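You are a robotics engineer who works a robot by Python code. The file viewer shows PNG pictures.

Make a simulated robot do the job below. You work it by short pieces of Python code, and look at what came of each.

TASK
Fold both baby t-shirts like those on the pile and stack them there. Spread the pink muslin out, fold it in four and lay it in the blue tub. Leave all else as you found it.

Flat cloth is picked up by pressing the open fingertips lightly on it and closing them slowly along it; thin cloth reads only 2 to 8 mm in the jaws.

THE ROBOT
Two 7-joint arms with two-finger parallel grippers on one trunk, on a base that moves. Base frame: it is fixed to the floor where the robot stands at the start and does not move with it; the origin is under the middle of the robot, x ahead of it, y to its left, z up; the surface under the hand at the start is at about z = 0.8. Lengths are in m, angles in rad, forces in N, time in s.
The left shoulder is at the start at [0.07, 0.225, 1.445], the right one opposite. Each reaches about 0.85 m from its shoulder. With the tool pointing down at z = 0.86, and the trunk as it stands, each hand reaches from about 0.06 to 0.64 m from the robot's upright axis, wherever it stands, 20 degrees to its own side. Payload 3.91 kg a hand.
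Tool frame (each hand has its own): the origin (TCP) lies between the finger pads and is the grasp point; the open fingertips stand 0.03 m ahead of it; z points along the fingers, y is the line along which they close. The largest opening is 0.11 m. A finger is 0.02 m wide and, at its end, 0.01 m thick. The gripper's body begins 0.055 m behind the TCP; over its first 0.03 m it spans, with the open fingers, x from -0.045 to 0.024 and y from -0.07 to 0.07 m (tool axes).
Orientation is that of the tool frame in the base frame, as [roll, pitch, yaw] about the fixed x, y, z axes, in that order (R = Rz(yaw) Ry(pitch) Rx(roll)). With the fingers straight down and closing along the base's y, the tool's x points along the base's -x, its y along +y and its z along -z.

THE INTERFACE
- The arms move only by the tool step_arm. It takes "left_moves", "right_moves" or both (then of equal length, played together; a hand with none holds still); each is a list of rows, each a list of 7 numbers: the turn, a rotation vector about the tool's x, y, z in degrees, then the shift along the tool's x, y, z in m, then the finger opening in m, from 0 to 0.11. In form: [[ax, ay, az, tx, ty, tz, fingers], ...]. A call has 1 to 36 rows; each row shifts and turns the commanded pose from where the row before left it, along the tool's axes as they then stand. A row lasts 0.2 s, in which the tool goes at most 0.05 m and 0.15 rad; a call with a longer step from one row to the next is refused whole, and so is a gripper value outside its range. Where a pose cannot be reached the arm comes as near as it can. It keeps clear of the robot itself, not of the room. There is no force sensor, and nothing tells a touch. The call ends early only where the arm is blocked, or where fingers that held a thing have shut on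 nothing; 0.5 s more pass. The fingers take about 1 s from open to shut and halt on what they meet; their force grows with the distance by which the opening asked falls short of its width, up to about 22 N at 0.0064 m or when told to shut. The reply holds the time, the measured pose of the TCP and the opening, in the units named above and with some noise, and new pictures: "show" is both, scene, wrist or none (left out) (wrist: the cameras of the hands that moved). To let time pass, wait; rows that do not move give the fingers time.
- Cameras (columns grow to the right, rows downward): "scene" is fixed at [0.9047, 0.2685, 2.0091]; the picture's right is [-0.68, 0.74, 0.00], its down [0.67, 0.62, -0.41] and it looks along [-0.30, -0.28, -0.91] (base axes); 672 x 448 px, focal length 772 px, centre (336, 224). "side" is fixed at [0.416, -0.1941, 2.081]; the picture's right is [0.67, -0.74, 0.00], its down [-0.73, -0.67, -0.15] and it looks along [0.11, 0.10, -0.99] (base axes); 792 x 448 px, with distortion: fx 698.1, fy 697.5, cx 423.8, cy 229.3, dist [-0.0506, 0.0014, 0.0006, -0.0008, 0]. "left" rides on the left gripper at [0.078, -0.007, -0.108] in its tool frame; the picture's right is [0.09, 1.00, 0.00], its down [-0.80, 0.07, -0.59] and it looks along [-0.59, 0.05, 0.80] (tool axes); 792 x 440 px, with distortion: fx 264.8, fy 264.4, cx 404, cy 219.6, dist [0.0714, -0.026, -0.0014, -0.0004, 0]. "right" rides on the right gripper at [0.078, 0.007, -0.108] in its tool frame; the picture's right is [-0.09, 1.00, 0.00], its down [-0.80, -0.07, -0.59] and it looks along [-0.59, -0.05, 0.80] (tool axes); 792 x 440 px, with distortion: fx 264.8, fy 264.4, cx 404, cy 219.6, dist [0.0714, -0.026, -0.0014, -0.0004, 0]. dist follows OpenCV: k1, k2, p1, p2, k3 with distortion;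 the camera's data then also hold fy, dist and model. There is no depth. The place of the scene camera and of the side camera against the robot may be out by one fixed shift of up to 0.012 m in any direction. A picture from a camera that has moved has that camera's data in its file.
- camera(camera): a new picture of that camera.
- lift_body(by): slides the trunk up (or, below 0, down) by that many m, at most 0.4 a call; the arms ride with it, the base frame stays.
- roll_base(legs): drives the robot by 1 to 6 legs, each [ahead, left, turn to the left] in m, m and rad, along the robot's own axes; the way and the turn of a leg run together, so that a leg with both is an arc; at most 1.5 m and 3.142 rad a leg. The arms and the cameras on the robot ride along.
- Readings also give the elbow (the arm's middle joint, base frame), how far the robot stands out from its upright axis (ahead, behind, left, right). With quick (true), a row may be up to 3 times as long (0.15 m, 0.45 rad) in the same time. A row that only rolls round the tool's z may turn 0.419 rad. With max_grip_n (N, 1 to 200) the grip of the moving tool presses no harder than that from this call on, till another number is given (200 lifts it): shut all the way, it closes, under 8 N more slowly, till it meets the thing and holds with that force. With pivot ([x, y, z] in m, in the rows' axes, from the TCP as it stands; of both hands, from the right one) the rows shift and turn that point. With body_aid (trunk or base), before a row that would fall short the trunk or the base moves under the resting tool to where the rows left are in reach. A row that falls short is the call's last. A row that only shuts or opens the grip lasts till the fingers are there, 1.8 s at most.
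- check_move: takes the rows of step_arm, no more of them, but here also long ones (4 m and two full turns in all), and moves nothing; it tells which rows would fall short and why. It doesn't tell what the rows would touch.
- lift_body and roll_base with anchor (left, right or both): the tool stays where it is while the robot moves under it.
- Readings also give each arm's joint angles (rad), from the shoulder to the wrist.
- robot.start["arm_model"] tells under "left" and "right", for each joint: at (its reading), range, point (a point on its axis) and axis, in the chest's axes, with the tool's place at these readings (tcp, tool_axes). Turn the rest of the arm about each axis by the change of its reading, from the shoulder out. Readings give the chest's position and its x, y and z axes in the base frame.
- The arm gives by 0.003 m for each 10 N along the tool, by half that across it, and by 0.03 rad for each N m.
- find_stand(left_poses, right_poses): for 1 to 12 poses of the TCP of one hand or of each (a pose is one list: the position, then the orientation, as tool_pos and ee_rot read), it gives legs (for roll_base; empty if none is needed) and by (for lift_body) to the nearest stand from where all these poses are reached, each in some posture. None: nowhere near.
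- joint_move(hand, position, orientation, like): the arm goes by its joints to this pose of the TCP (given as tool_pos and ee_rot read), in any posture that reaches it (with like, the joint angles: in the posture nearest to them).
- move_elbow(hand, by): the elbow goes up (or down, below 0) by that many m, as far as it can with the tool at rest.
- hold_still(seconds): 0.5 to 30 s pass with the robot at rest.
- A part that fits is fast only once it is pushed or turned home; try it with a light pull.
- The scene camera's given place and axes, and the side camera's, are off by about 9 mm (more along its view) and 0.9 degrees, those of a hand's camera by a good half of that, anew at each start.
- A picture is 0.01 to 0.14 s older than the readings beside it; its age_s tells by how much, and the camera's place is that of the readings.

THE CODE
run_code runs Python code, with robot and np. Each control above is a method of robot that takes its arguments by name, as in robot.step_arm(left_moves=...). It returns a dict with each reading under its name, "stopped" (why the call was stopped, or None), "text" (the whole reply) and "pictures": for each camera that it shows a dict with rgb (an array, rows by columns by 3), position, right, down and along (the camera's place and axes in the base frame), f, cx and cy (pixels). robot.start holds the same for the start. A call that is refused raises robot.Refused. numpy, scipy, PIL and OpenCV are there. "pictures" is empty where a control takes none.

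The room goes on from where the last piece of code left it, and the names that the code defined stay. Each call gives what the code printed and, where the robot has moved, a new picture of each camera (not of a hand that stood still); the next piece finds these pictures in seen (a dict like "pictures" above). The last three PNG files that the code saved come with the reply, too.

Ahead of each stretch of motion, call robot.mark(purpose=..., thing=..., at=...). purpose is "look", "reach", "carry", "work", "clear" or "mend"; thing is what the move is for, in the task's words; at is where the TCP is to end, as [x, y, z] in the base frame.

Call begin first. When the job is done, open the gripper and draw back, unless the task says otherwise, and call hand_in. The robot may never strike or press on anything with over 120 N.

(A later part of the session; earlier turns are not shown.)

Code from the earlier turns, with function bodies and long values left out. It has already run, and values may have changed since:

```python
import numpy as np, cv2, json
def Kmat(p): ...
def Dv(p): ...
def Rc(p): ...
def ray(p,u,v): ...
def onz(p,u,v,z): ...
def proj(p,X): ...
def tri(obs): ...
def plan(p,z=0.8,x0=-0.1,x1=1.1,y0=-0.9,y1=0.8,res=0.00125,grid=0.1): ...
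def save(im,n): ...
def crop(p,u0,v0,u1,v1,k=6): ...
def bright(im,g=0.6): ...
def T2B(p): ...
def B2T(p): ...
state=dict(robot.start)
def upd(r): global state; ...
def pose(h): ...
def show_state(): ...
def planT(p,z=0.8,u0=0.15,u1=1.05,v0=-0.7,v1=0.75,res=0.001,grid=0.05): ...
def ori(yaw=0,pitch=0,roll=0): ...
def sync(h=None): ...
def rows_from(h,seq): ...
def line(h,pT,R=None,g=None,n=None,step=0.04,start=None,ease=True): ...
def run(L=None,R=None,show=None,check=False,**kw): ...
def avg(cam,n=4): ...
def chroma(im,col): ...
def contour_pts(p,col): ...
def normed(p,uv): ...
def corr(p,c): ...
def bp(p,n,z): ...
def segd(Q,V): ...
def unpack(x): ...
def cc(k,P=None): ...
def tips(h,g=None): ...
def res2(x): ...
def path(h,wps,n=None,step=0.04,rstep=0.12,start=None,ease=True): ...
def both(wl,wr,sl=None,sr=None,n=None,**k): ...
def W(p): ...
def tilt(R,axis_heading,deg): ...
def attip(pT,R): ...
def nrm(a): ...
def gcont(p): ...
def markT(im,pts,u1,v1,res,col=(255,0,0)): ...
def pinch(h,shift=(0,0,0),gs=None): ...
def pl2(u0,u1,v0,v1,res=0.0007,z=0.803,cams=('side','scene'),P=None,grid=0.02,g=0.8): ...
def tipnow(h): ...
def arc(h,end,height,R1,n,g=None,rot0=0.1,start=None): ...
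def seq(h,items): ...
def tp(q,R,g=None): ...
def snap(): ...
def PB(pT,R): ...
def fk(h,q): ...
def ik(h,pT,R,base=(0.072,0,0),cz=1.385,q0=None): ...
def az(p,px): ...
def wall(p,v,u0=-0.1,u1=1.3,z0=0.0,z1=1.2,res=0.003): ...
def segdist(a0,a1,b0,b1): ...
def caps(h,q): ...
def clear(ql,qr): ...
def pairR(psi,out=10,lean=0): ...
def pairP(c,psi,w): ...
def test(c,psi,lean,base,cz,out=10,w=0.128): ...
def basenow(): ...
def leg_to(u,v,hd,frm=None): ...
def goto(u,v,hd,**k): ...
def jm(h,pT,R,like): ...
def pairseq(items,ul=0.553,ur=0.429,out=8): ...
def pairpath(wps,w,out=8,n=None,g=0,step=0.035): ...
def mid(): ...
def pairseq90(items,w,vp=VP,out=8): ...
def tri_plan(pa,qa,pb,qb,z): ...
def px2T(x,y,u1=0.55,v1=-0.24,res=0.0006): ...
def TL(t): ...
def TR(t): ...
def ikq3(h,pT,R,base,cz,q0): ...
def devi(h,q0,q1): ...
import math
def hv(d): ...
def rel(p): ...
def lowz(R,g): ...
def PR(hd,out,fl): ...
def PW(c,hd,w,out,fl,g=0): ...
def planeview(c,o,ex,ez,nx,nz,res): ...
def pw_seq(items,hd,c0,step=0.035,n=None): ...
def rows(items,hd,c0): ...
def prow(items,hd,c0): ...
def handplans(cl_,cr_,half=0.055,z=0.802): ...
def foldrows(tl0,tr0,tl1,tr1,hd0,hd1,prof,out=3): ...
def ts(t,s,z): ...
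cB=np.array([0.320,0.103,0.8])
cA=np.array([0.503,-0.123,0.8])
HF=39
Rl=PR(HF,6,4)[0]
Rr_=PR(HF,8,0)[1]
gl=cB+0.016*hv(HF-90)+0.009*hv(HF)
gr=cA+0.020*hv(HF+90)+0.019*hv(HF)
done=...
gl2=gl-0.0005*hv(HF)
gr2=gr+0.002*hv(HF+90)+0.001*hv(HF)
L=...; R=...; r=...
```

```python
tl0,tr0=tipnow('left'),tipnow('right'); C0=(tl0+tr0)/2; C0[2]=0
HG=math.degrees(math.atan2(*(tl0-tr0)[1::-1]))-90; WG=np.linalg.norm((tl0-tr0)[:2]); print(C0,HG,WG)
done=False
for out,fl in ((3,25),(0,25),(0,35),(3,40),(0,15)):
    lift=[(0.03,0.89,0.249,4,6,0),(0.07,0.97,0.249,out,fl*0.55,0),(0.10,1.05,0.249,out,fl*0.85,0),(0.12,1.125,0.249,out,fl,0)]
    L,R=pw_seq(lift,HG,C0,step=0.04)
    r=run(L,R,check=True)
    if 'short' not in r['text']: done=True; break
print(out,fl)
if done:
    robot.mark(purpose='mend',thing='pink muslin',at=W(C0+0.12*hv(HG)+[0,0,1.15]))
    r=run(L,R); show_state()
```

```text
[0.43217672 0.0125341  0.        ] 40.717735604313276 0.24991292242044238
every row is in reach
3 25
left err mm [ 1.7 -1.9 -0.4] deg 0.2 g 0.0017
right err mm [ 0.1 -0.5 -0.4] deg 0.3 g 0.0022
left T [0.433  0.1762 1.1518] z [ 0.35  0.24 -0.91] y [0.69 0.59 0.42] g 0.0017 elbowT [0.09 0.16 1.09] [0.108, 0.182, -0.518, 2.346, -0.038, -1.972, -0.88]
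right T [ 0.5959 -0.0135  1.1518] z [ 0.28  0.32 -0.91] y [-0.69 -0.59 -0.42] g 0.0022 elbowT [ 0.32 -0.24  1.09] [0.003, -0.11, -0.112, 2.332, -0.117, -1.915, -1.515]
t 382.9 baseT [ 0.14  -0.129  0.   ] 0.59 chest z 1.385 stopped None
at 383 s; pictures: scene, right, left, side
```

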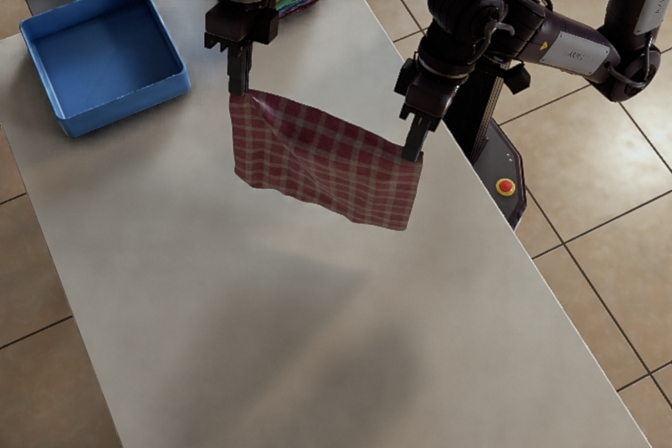

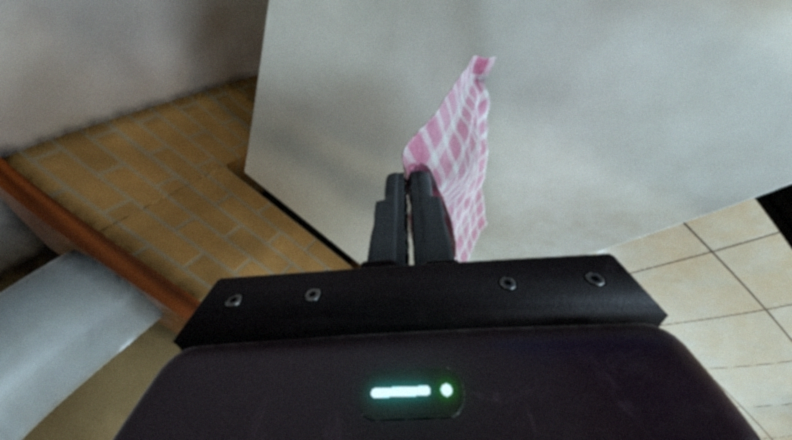

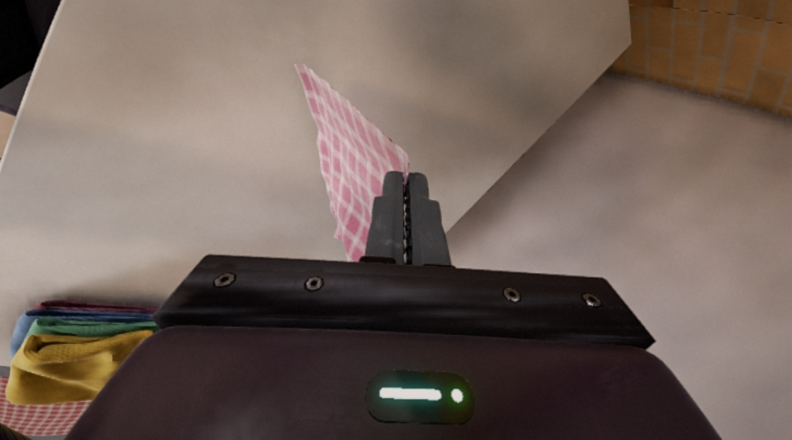

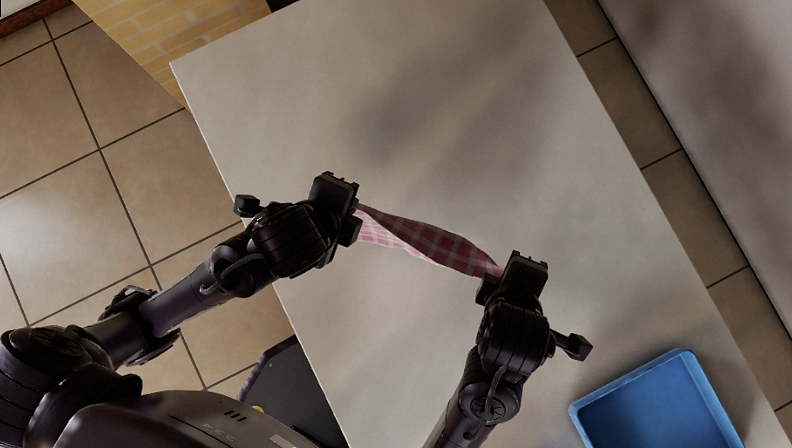

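```python
P={'side':avg('side',6),'scene':avg('scene',6),'left':avg('left',6),'right':avg('right',6)}
save(np.hstack([np.array(crop(P['left'],270,50,430,270,5)),np.array(crop(P['right'],380,40,540,260,5))]),'a.png')
save(crop(P['scene'],220,80,435,240,6),'b.png')
Cm={k:cc(k,P) for k in P}
for nm,o in (('C',[(Cm['scene'],405,230),(Cm['left'],295,65)]),('D',[(Cm['scene'],235,172),(Cm['right'],476,56)])):
    x=tri(o); print(nm,B2T(x[0]),x[1])
```

```text
C [0.42239376 0.17803747 0.85054101] [np.float64(0.0026630616611600013), np.float64(0.0026630616611599714)]
D [ 0.63327512 -0.01250005  0.89693494] [np.float64(0.001337603741093999), np.float64(0.0013376037410940845)]
at 384 s; pictures: a.png, b.png
```

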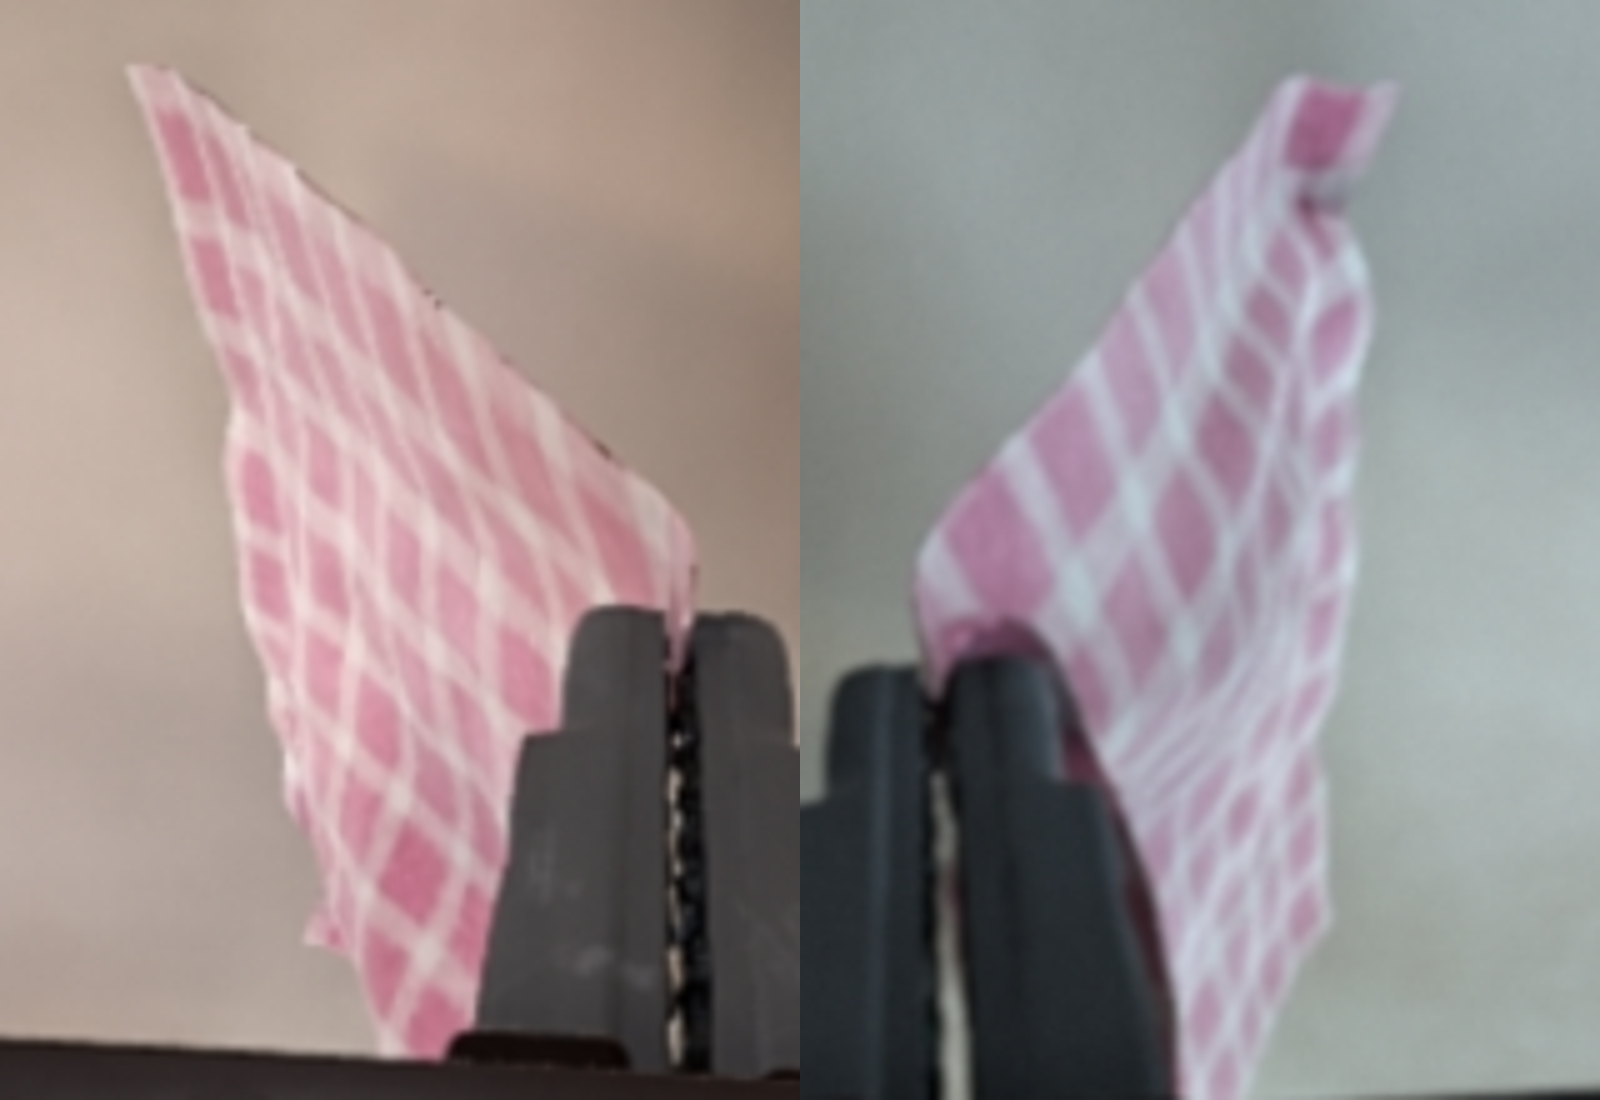

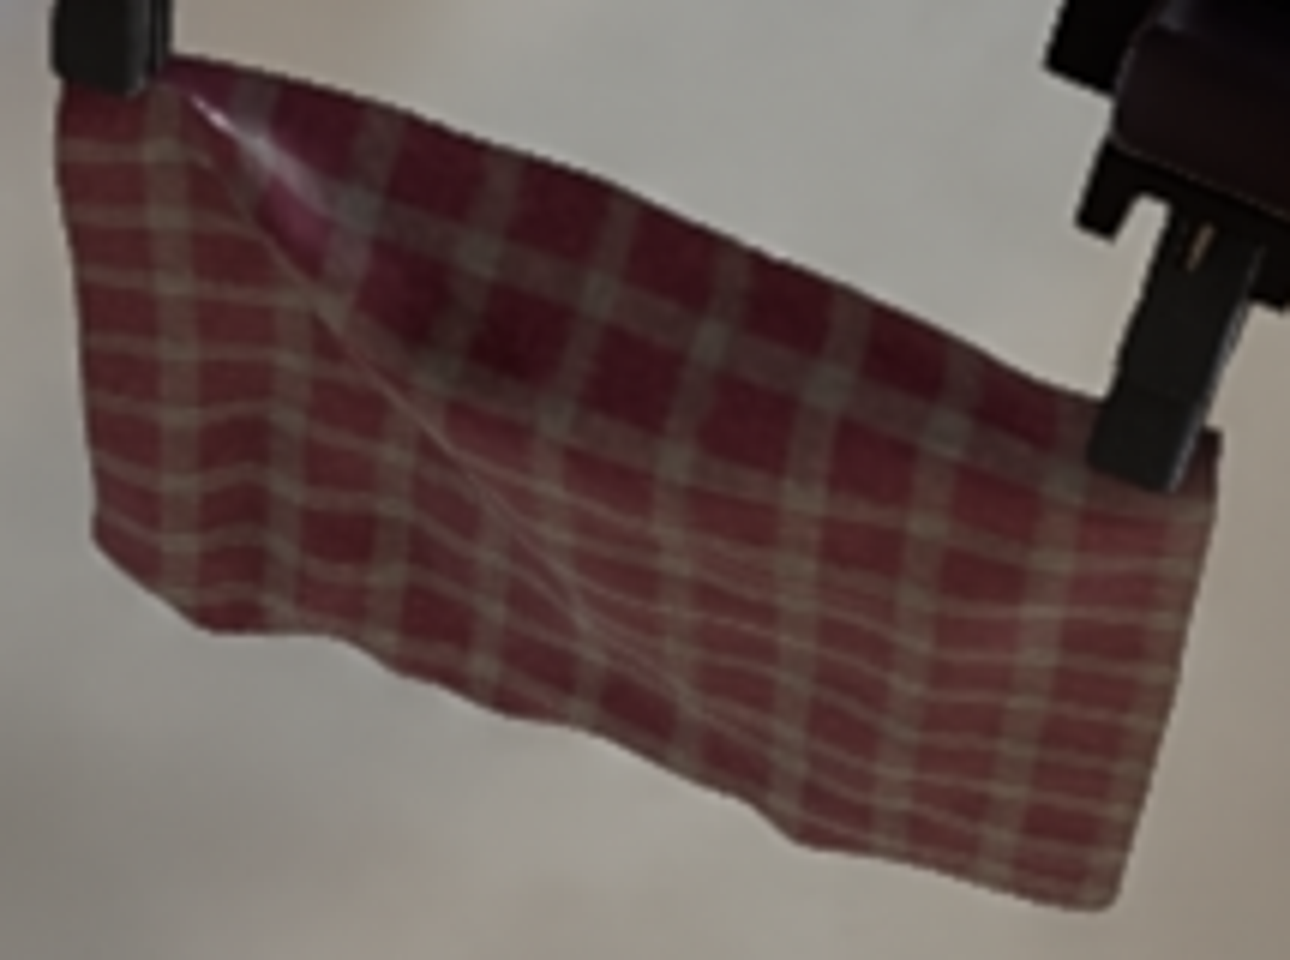

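```python
C1=C0+0.035*hv(HG-90)
items=[(0.105,1.095,0.249,3,24,0),(0.112,1.072,0.249,3,22,0),(0.135,1.045,0.249,3,18,0),(0.18,1.003,0.249,3,12,0),(0.225,0.962,0.249,3,6,0),(0.255,0.935,0.249,3,4,0)]
L,R=pw_seq(items,HG,C1,step=0.025); print(len(L))
r=run(L,R,check=True)
if 'short' not in r['text']:
    robot.mark(purpose='work',thing='pink muslin',at=W(C1+0.255*hv(HG)+[0,0,0.965]))
    r=run(L,R); show_state()
    P={'side':avg('side',4),'scene':avg('scene',4)}
    save(pl2(0.36,0.76,-0.14,0.26,0.0005,0.802,P=P,grid=0.02),'a.png')
```

```text
13
every row is in reach
left err mm [ 0.9 -1.1 -0.1] deg 0.2 g 0.0017
right err mm [-0.3  0.  -0.2] deg 0.2 g 0.0022
left T [0.5654 0.2454 0.9648] z [ 0.09  0.01 -1.  ] y [0.76 0.65 0.07] g 0.0017 elbowT [0.2  0.13 1.12] [0.377, -0.126, -0.236, 1.342, -0.073, -1.646, -1.115]
right T [0.7286 0.0555 0.9647] z [ 0.02  0.09 -1.  ] y [-0.76 -0.65 -0.07] g 0.0022 elbowT [ 0.43 -0.18  1.12] [0.442, -0.075, -0.005, 1.274, -0.093, -1.646, -1.566]
t 388.2 baseT [ 0.14  -0.129  0.   ] 0.59 chest z 1.385 stopped None
at 389 s; pictures: scene, right, left, side, a.png
```

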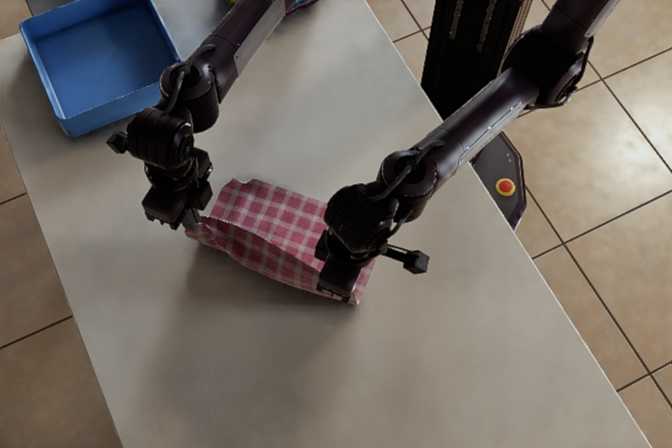

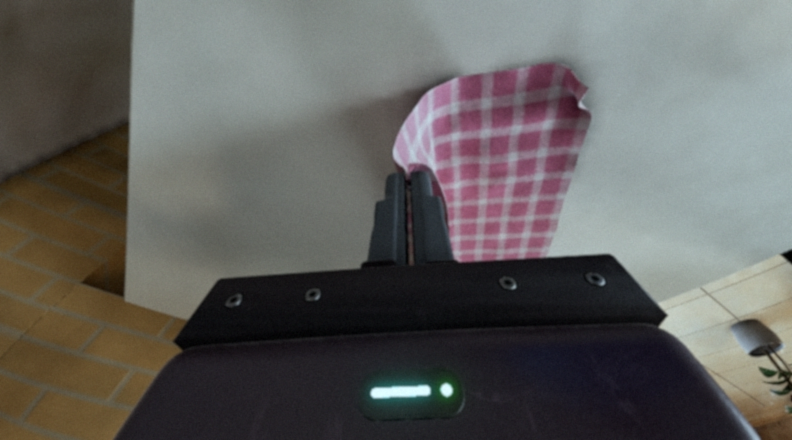

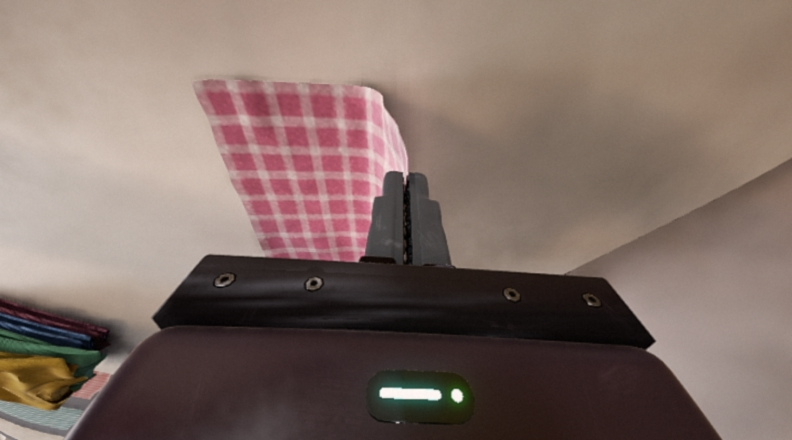

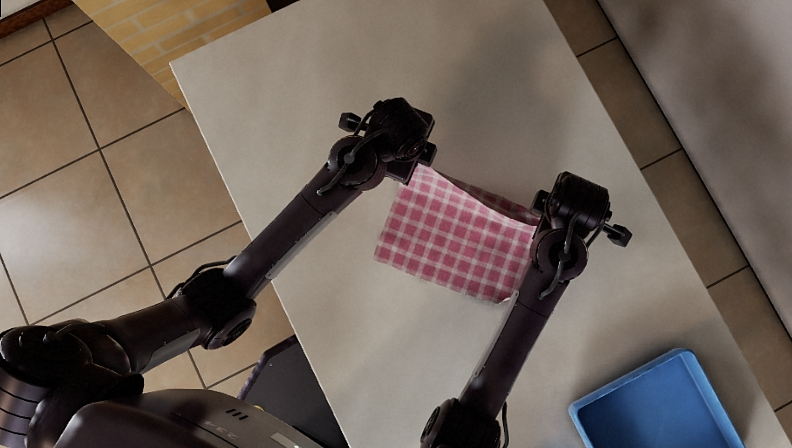

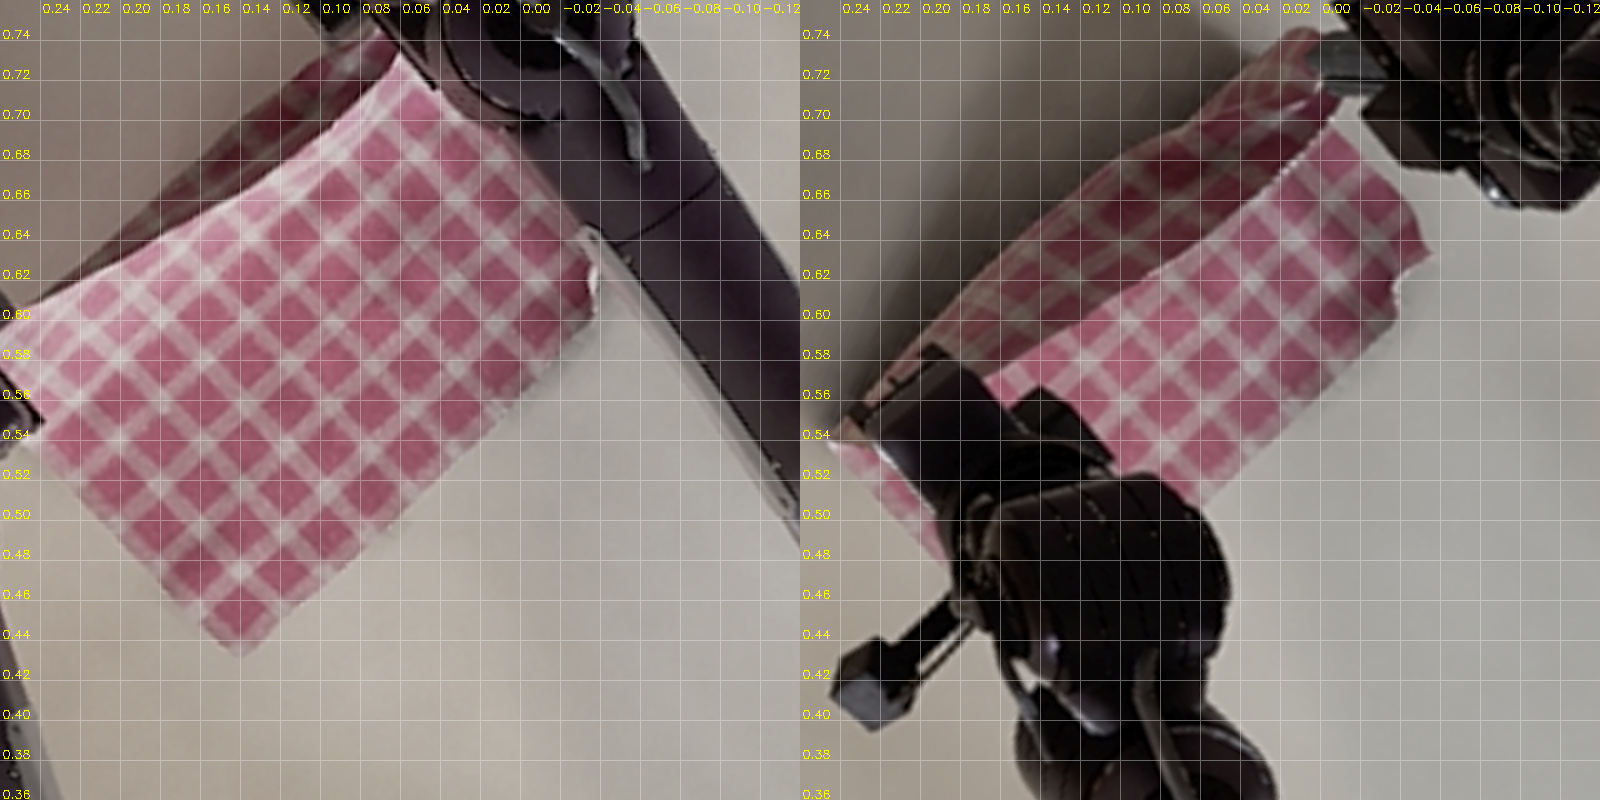

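```python
tl0,tr0=tipnow('left'),tipnow('right')
tl1=np.array([0.4575,0.1408,0.0]); tr1=np.array([0.6385,-0.032,0.0]); HF=43.5
prof=[(0.04,0.932,6,0),(0.13,0.922,9,0),(0.27,0.906,13,0),(0.43,0.888,17,0),(0.58,0.869,21,0),(0.72,0.851,24,0),(0.84,0.836,27,0),(0.92,0.826,29,0),(0.96,0.821,30,0)]
L,R=foldrows(tl0,tr0,tl1,tr1,HG,HF,prof)
r=run(L,R,check=True)
if 'short' not in r['text']:
    robot.mark(purpose='work',thing='pink muslin',at=W(tl1+[0,0,0.845]))
    r=run(L,R); show_state()
    P={'side':avg('side',4),'scene':avg('scene',4)}
    save(pl2(0.40,0.76,-0.10,0.26,0.0005,0.804,P=P,grid=0.02),'a.png')
    save(handplans(tl1,tr1,half=0.07,z=0.803),'b.png')
```

```text
every row is in reach
left err mm [ 1.  -1.5  0.3] deg 0.4 g 0.0017
right err mm [-0.5  0.3  0.2] deg 0.3 g 0.0022
left T [0.4509 0.1344 0.8472] z [ 0.39  0.31 -0.87] y [0.63 0.6  0.5 ] g 0.0017 elbowT [0.05 0.19 1.1 ] [0.096, 0.367, -1.101, 1.625, 0.532, -1.086, -0.775]
right T [ 0.6318 -0.0395  0.8471] z [ 0.33  0.38 -0.86] y [-0.63 -0.59 -0.5 ] g 0.0022 elbowT [ 0.26 -0.29  1.09] [-0.253, -0.101, 0.119, 1.667, -0.234, -0.902, -1.684]
t 391.5 baseT [ 0.14  -0.129  0.   ] 0.59 chest z 1.3845 stopped None
left [[0.4688, 0.1356, 0.8212], [0.4554, 0.1504, 0.8203], [0.4699, 0.1366, 0.822], [0.4565, 0.1515, 0.8212]]
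right [[0.6353, -0.0202, 0.8223], [0.6494, -0.0344, 0.8213], [0.6339, -0.0215, 0.8211], [0.648, -0.0357, 0.8202]]
at 392 s; pictures: scene, right, left, side, a.png, b.png
```

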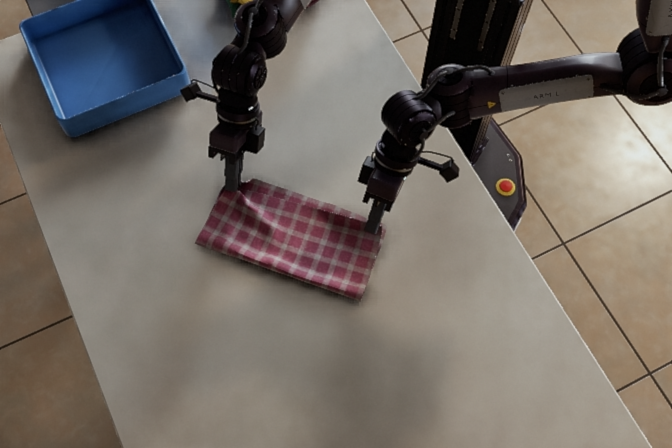

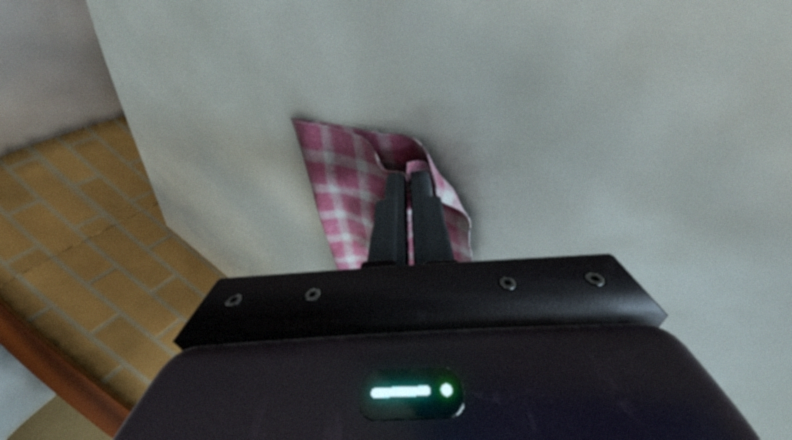

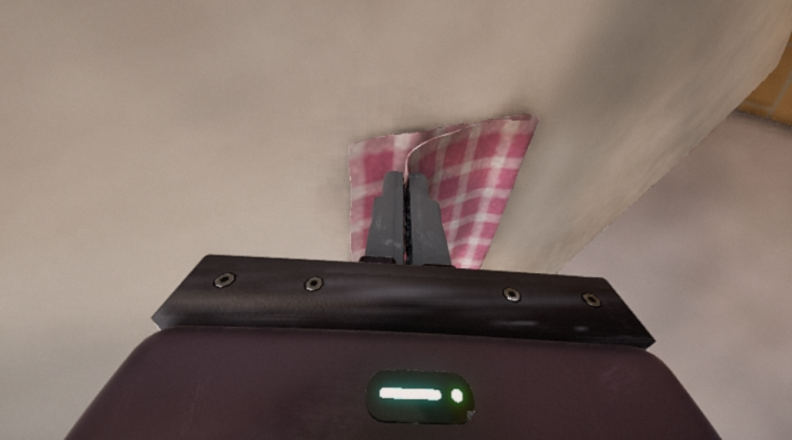

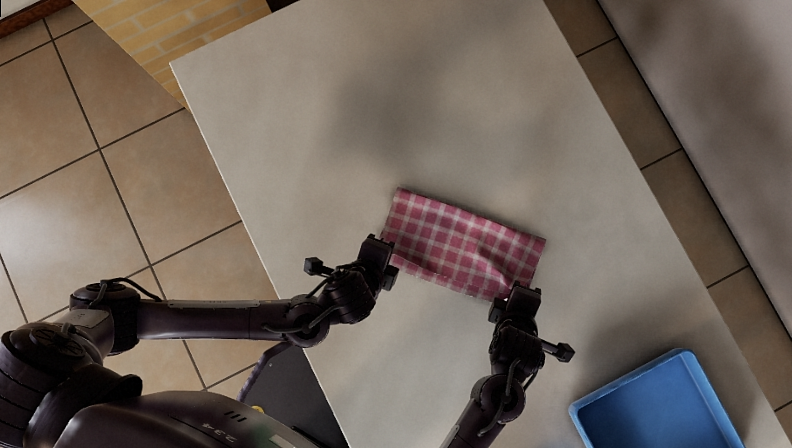

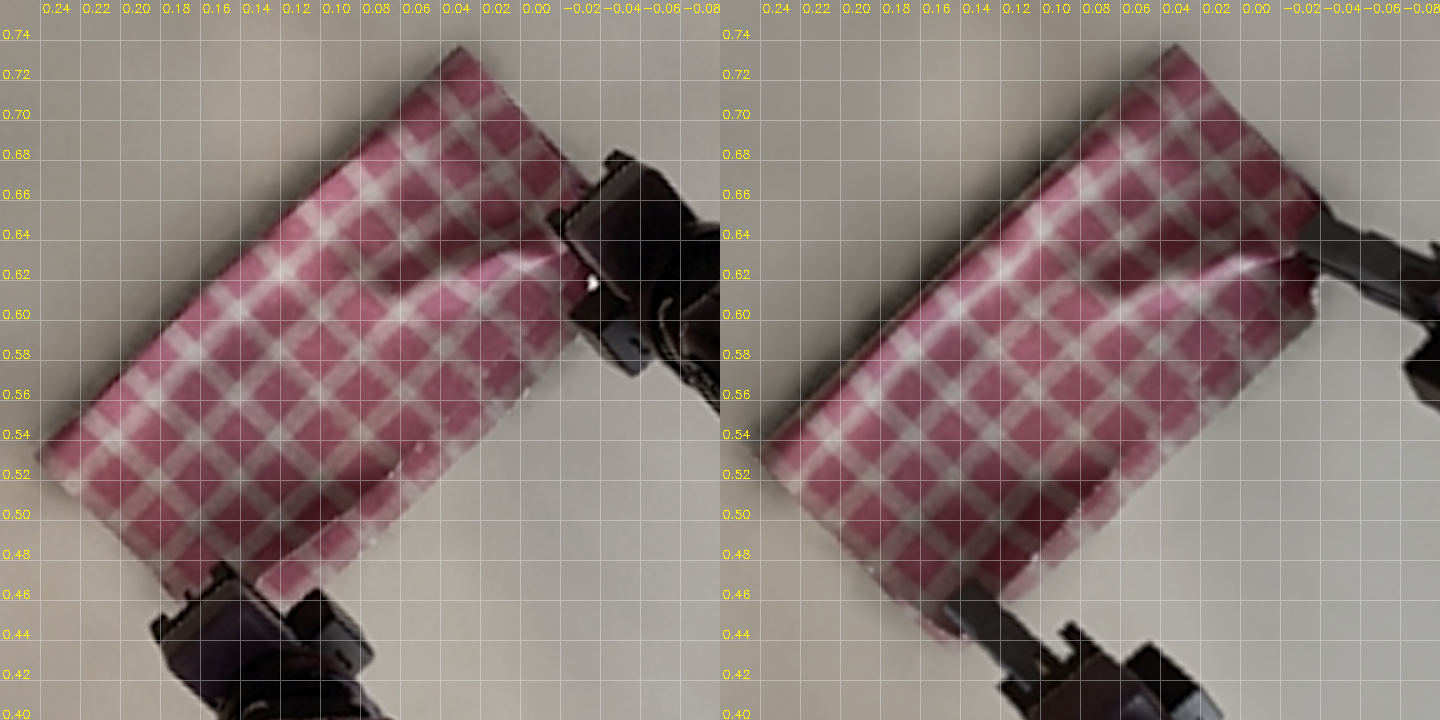

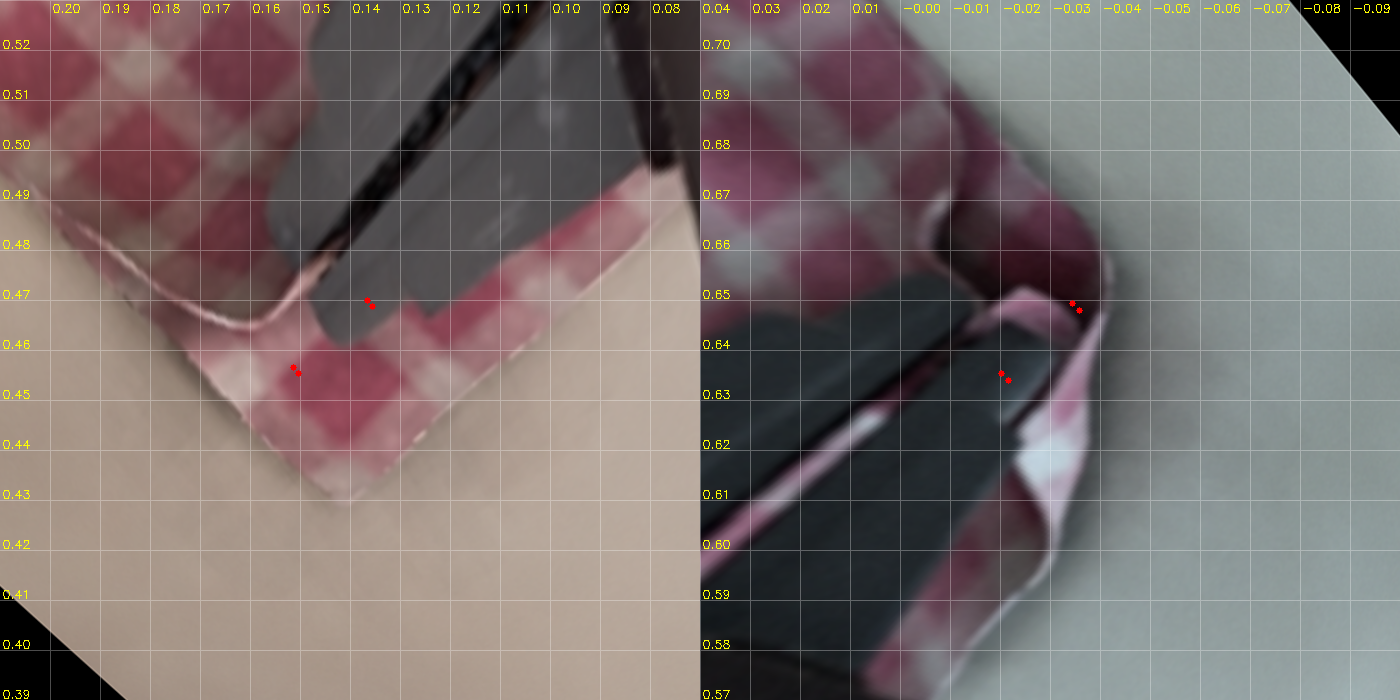

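```python
tl0,tr0=tipnow('left'),tipnow('right')
L=[];R=[]
for i,(s,z,fl,g) in enumerate([(0.5,0.818,30,0),(1,0.8165,30,0),(1,0.8165,29,0.018),(-0.001,0.815,24,0.02),(-0.009,0.813,18,0.02),(-0.020,0.8115,12,0.02),(-0.032,0.8105,7,0.02),(-0.043,0.8105,4,0.02),(-0.051,0.816,3,0.02),(-0.052,0.835,3,0.024),(-0.045,0.86,3,0.028),(-0.03,0.88,3,0.032)]):
    Rq=PR(HF,2,fl)
    for lst,t0,Rr2,pull,k,side in ((L,tl0,Rq[0],0.008,0.9,0),(R,tr0,Rq[1],0.013,1.0,0.25)):
        if i<3: q=t0-pull*s*hv(HF)
        else: q=t0-pull*hv(HF)+k*s*hv(HF)+side*s*hv(HF+90)
        q[2]=z; lst.append((T2B(attip(q,Rr2)),Rr2,g))
r=run(L,R,check=True)
if 'short' not in r['text']:
    robot.mark(purpose='clear',thing='pink muslin',at=W(tl0-0.04*hv(HF)+[0,0,0.09]))
    r=run(L,R); show_state()
    P={'side':avg('side',4),'scene':avg('scene',4)}
    save(pl2(0.40,0.76,-0.10,0.26,0.0005,0.804,P=P,grid=0.02),'a.png')
    save(handplans(tl1,tr1,half=0.07,z=0.803),'b.png')
```

```text
every row is in reach
left err mm [ 0.7 -0.5 -0.4] deg 0.2 g 0.0324
right err mm [-0.2  0.2 -0.5] deg 0.2 g 0.0322
left T [0.4353 0.1201 0.9095] z [ 0.06  0.01 -1.  ] y [0.73 0.68 0.05] g 0.0324 elbowT [0.06 0.1  1.08] [-0.086, 0.065, -0.545, 1.777, 0.049, -1.609, -0.908]
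right T [ 0.6155 -0.0651  0.9094] z [ 0.01  0.06 -1.  ] y [-0.72 -0.69 -0.05] g 0.0322 elbowT [ 0.31 -0.27  1.08] [-0.099, -0.061, 0.051, 1.772, -0.15, -1.625, -1.648]
t 395.1 baseT [ 0.14  -0.129  0.   ] 0.59 chest z 1.3843 stopped None
left [[0.4321, 0.1021, 0.8791], [0.4185, 0.1166, 0.8784], [0.4557, 0.1243, 0.8807], [0.442, 0.1388, 0.88]]
right [[0.6206, -0.0449, 0.8806], [0.6344, -0.0594, 0.8799], [0.5973, -0.067, 0.879], [0.611, -0.0815, 0.8783]]
at 395 s; pictures: scene, right, left, side, a.png, b.png
```

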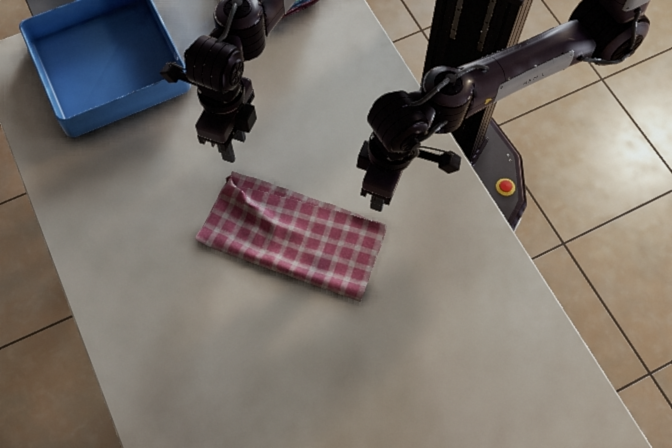

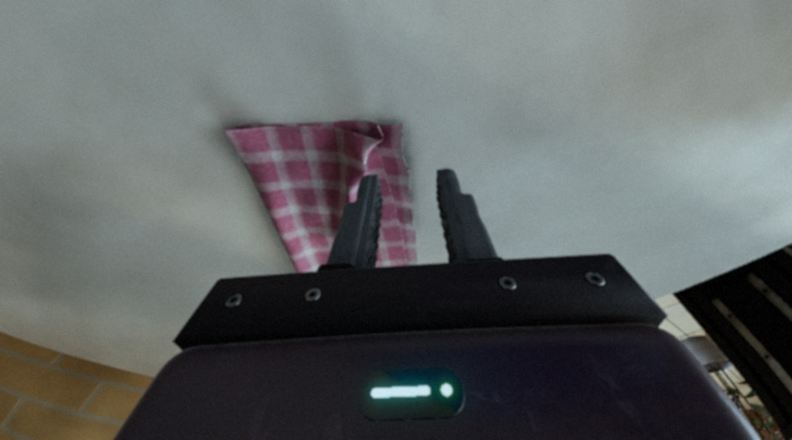

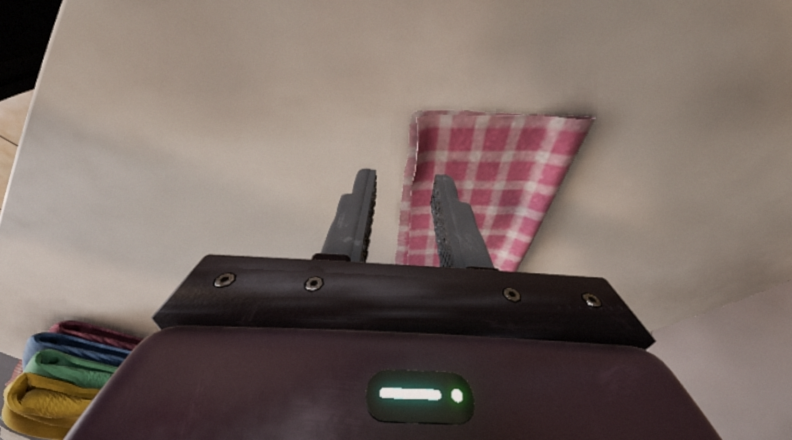

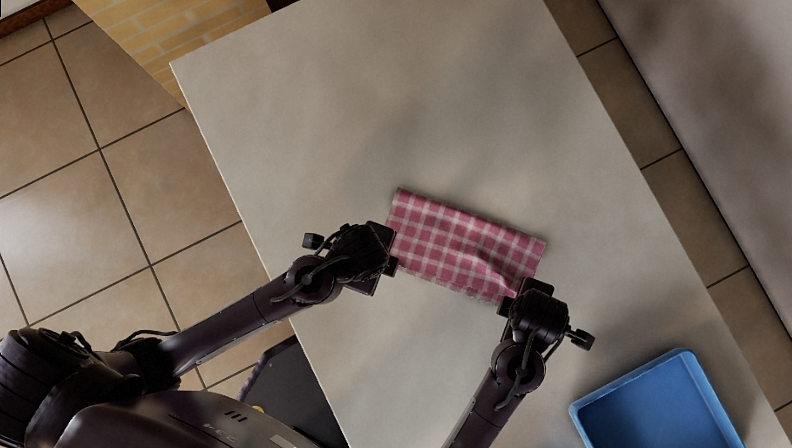

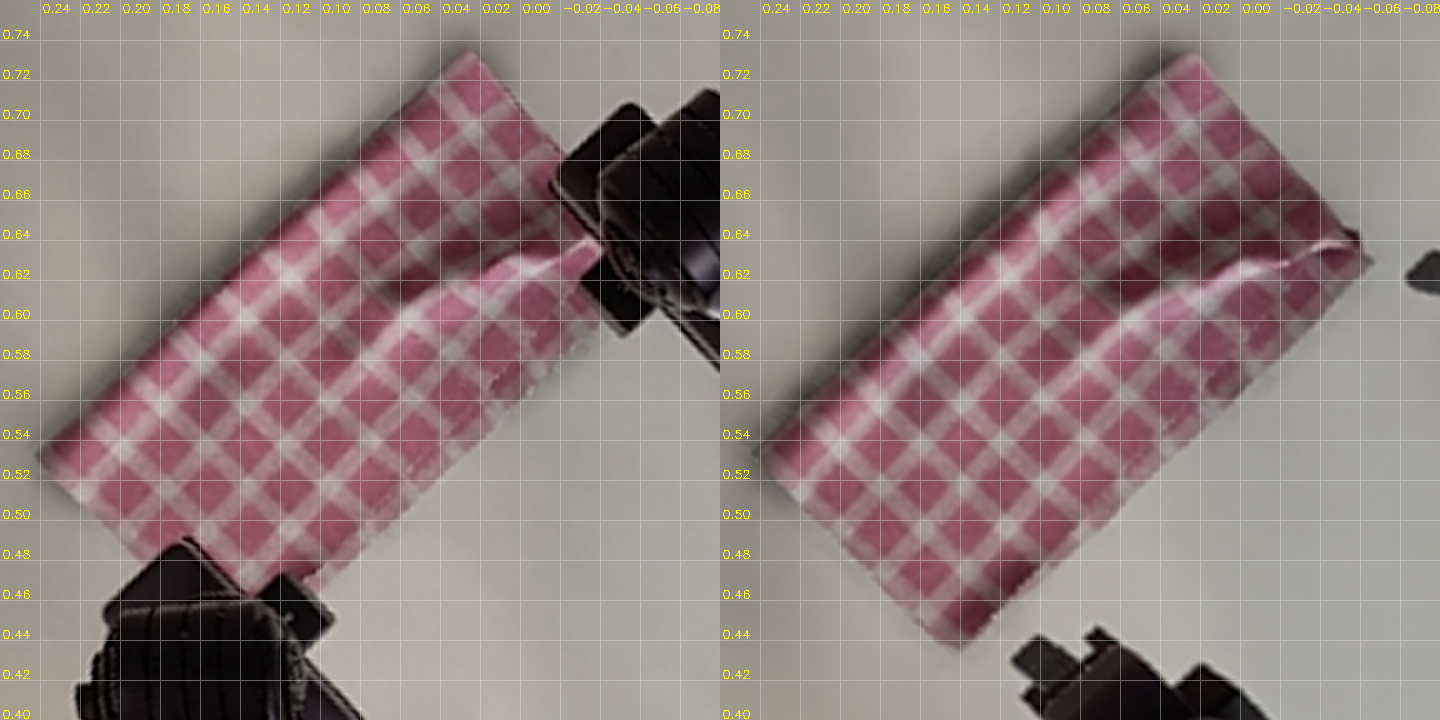

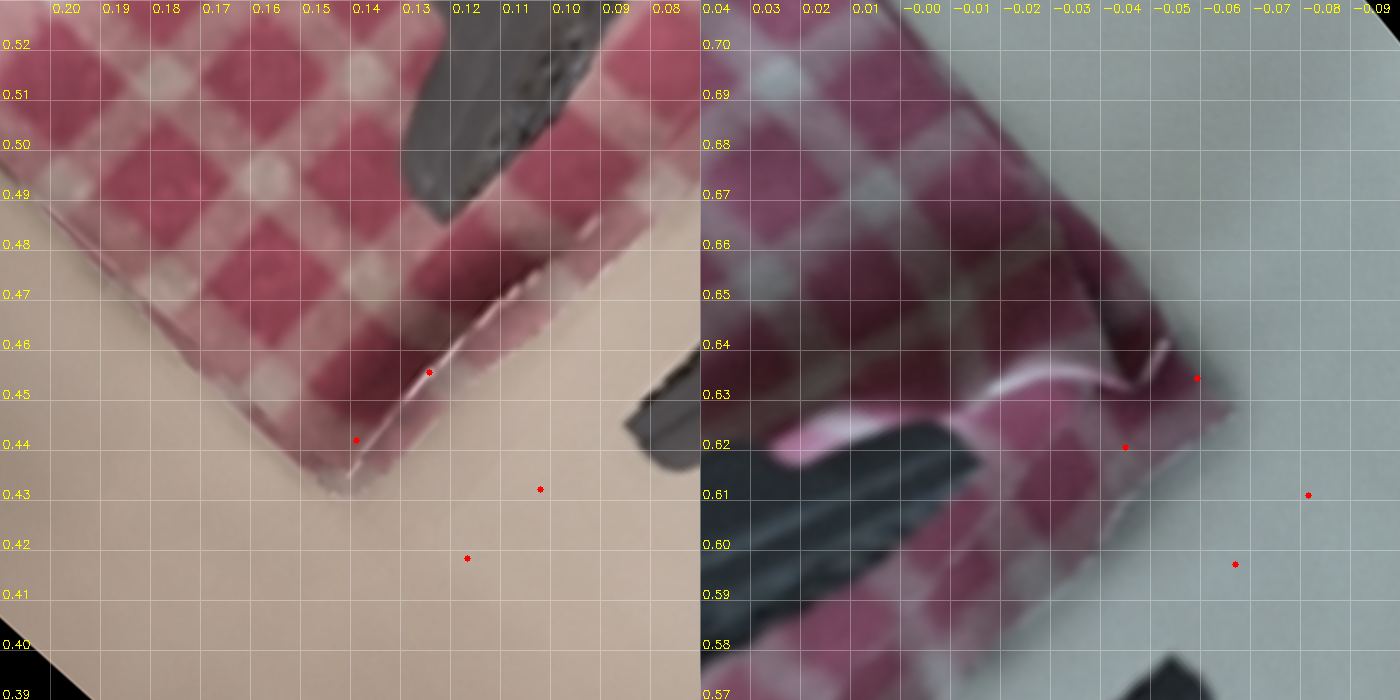

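```python
P={'side':avg('side',6),'scene':avg('scene',6)}
save(np.hstack([np.array(crop(P['scene'],10,0,210,150,4)),np.array(crop(P['side'],555,298,755,448,4))]),'a.png')
save(pl2(0.58,0.94,-0.56,-0.20,0.0005,0.88,P=P,grid=0.02),'b.png')
save(pl2(0.58,0.94,-0.56,-0.20,0.0005,0.803,P=P,grid=0.02),'c.png')
```

```text
at 395 s; pictures: a.png, b.png, c.png
```

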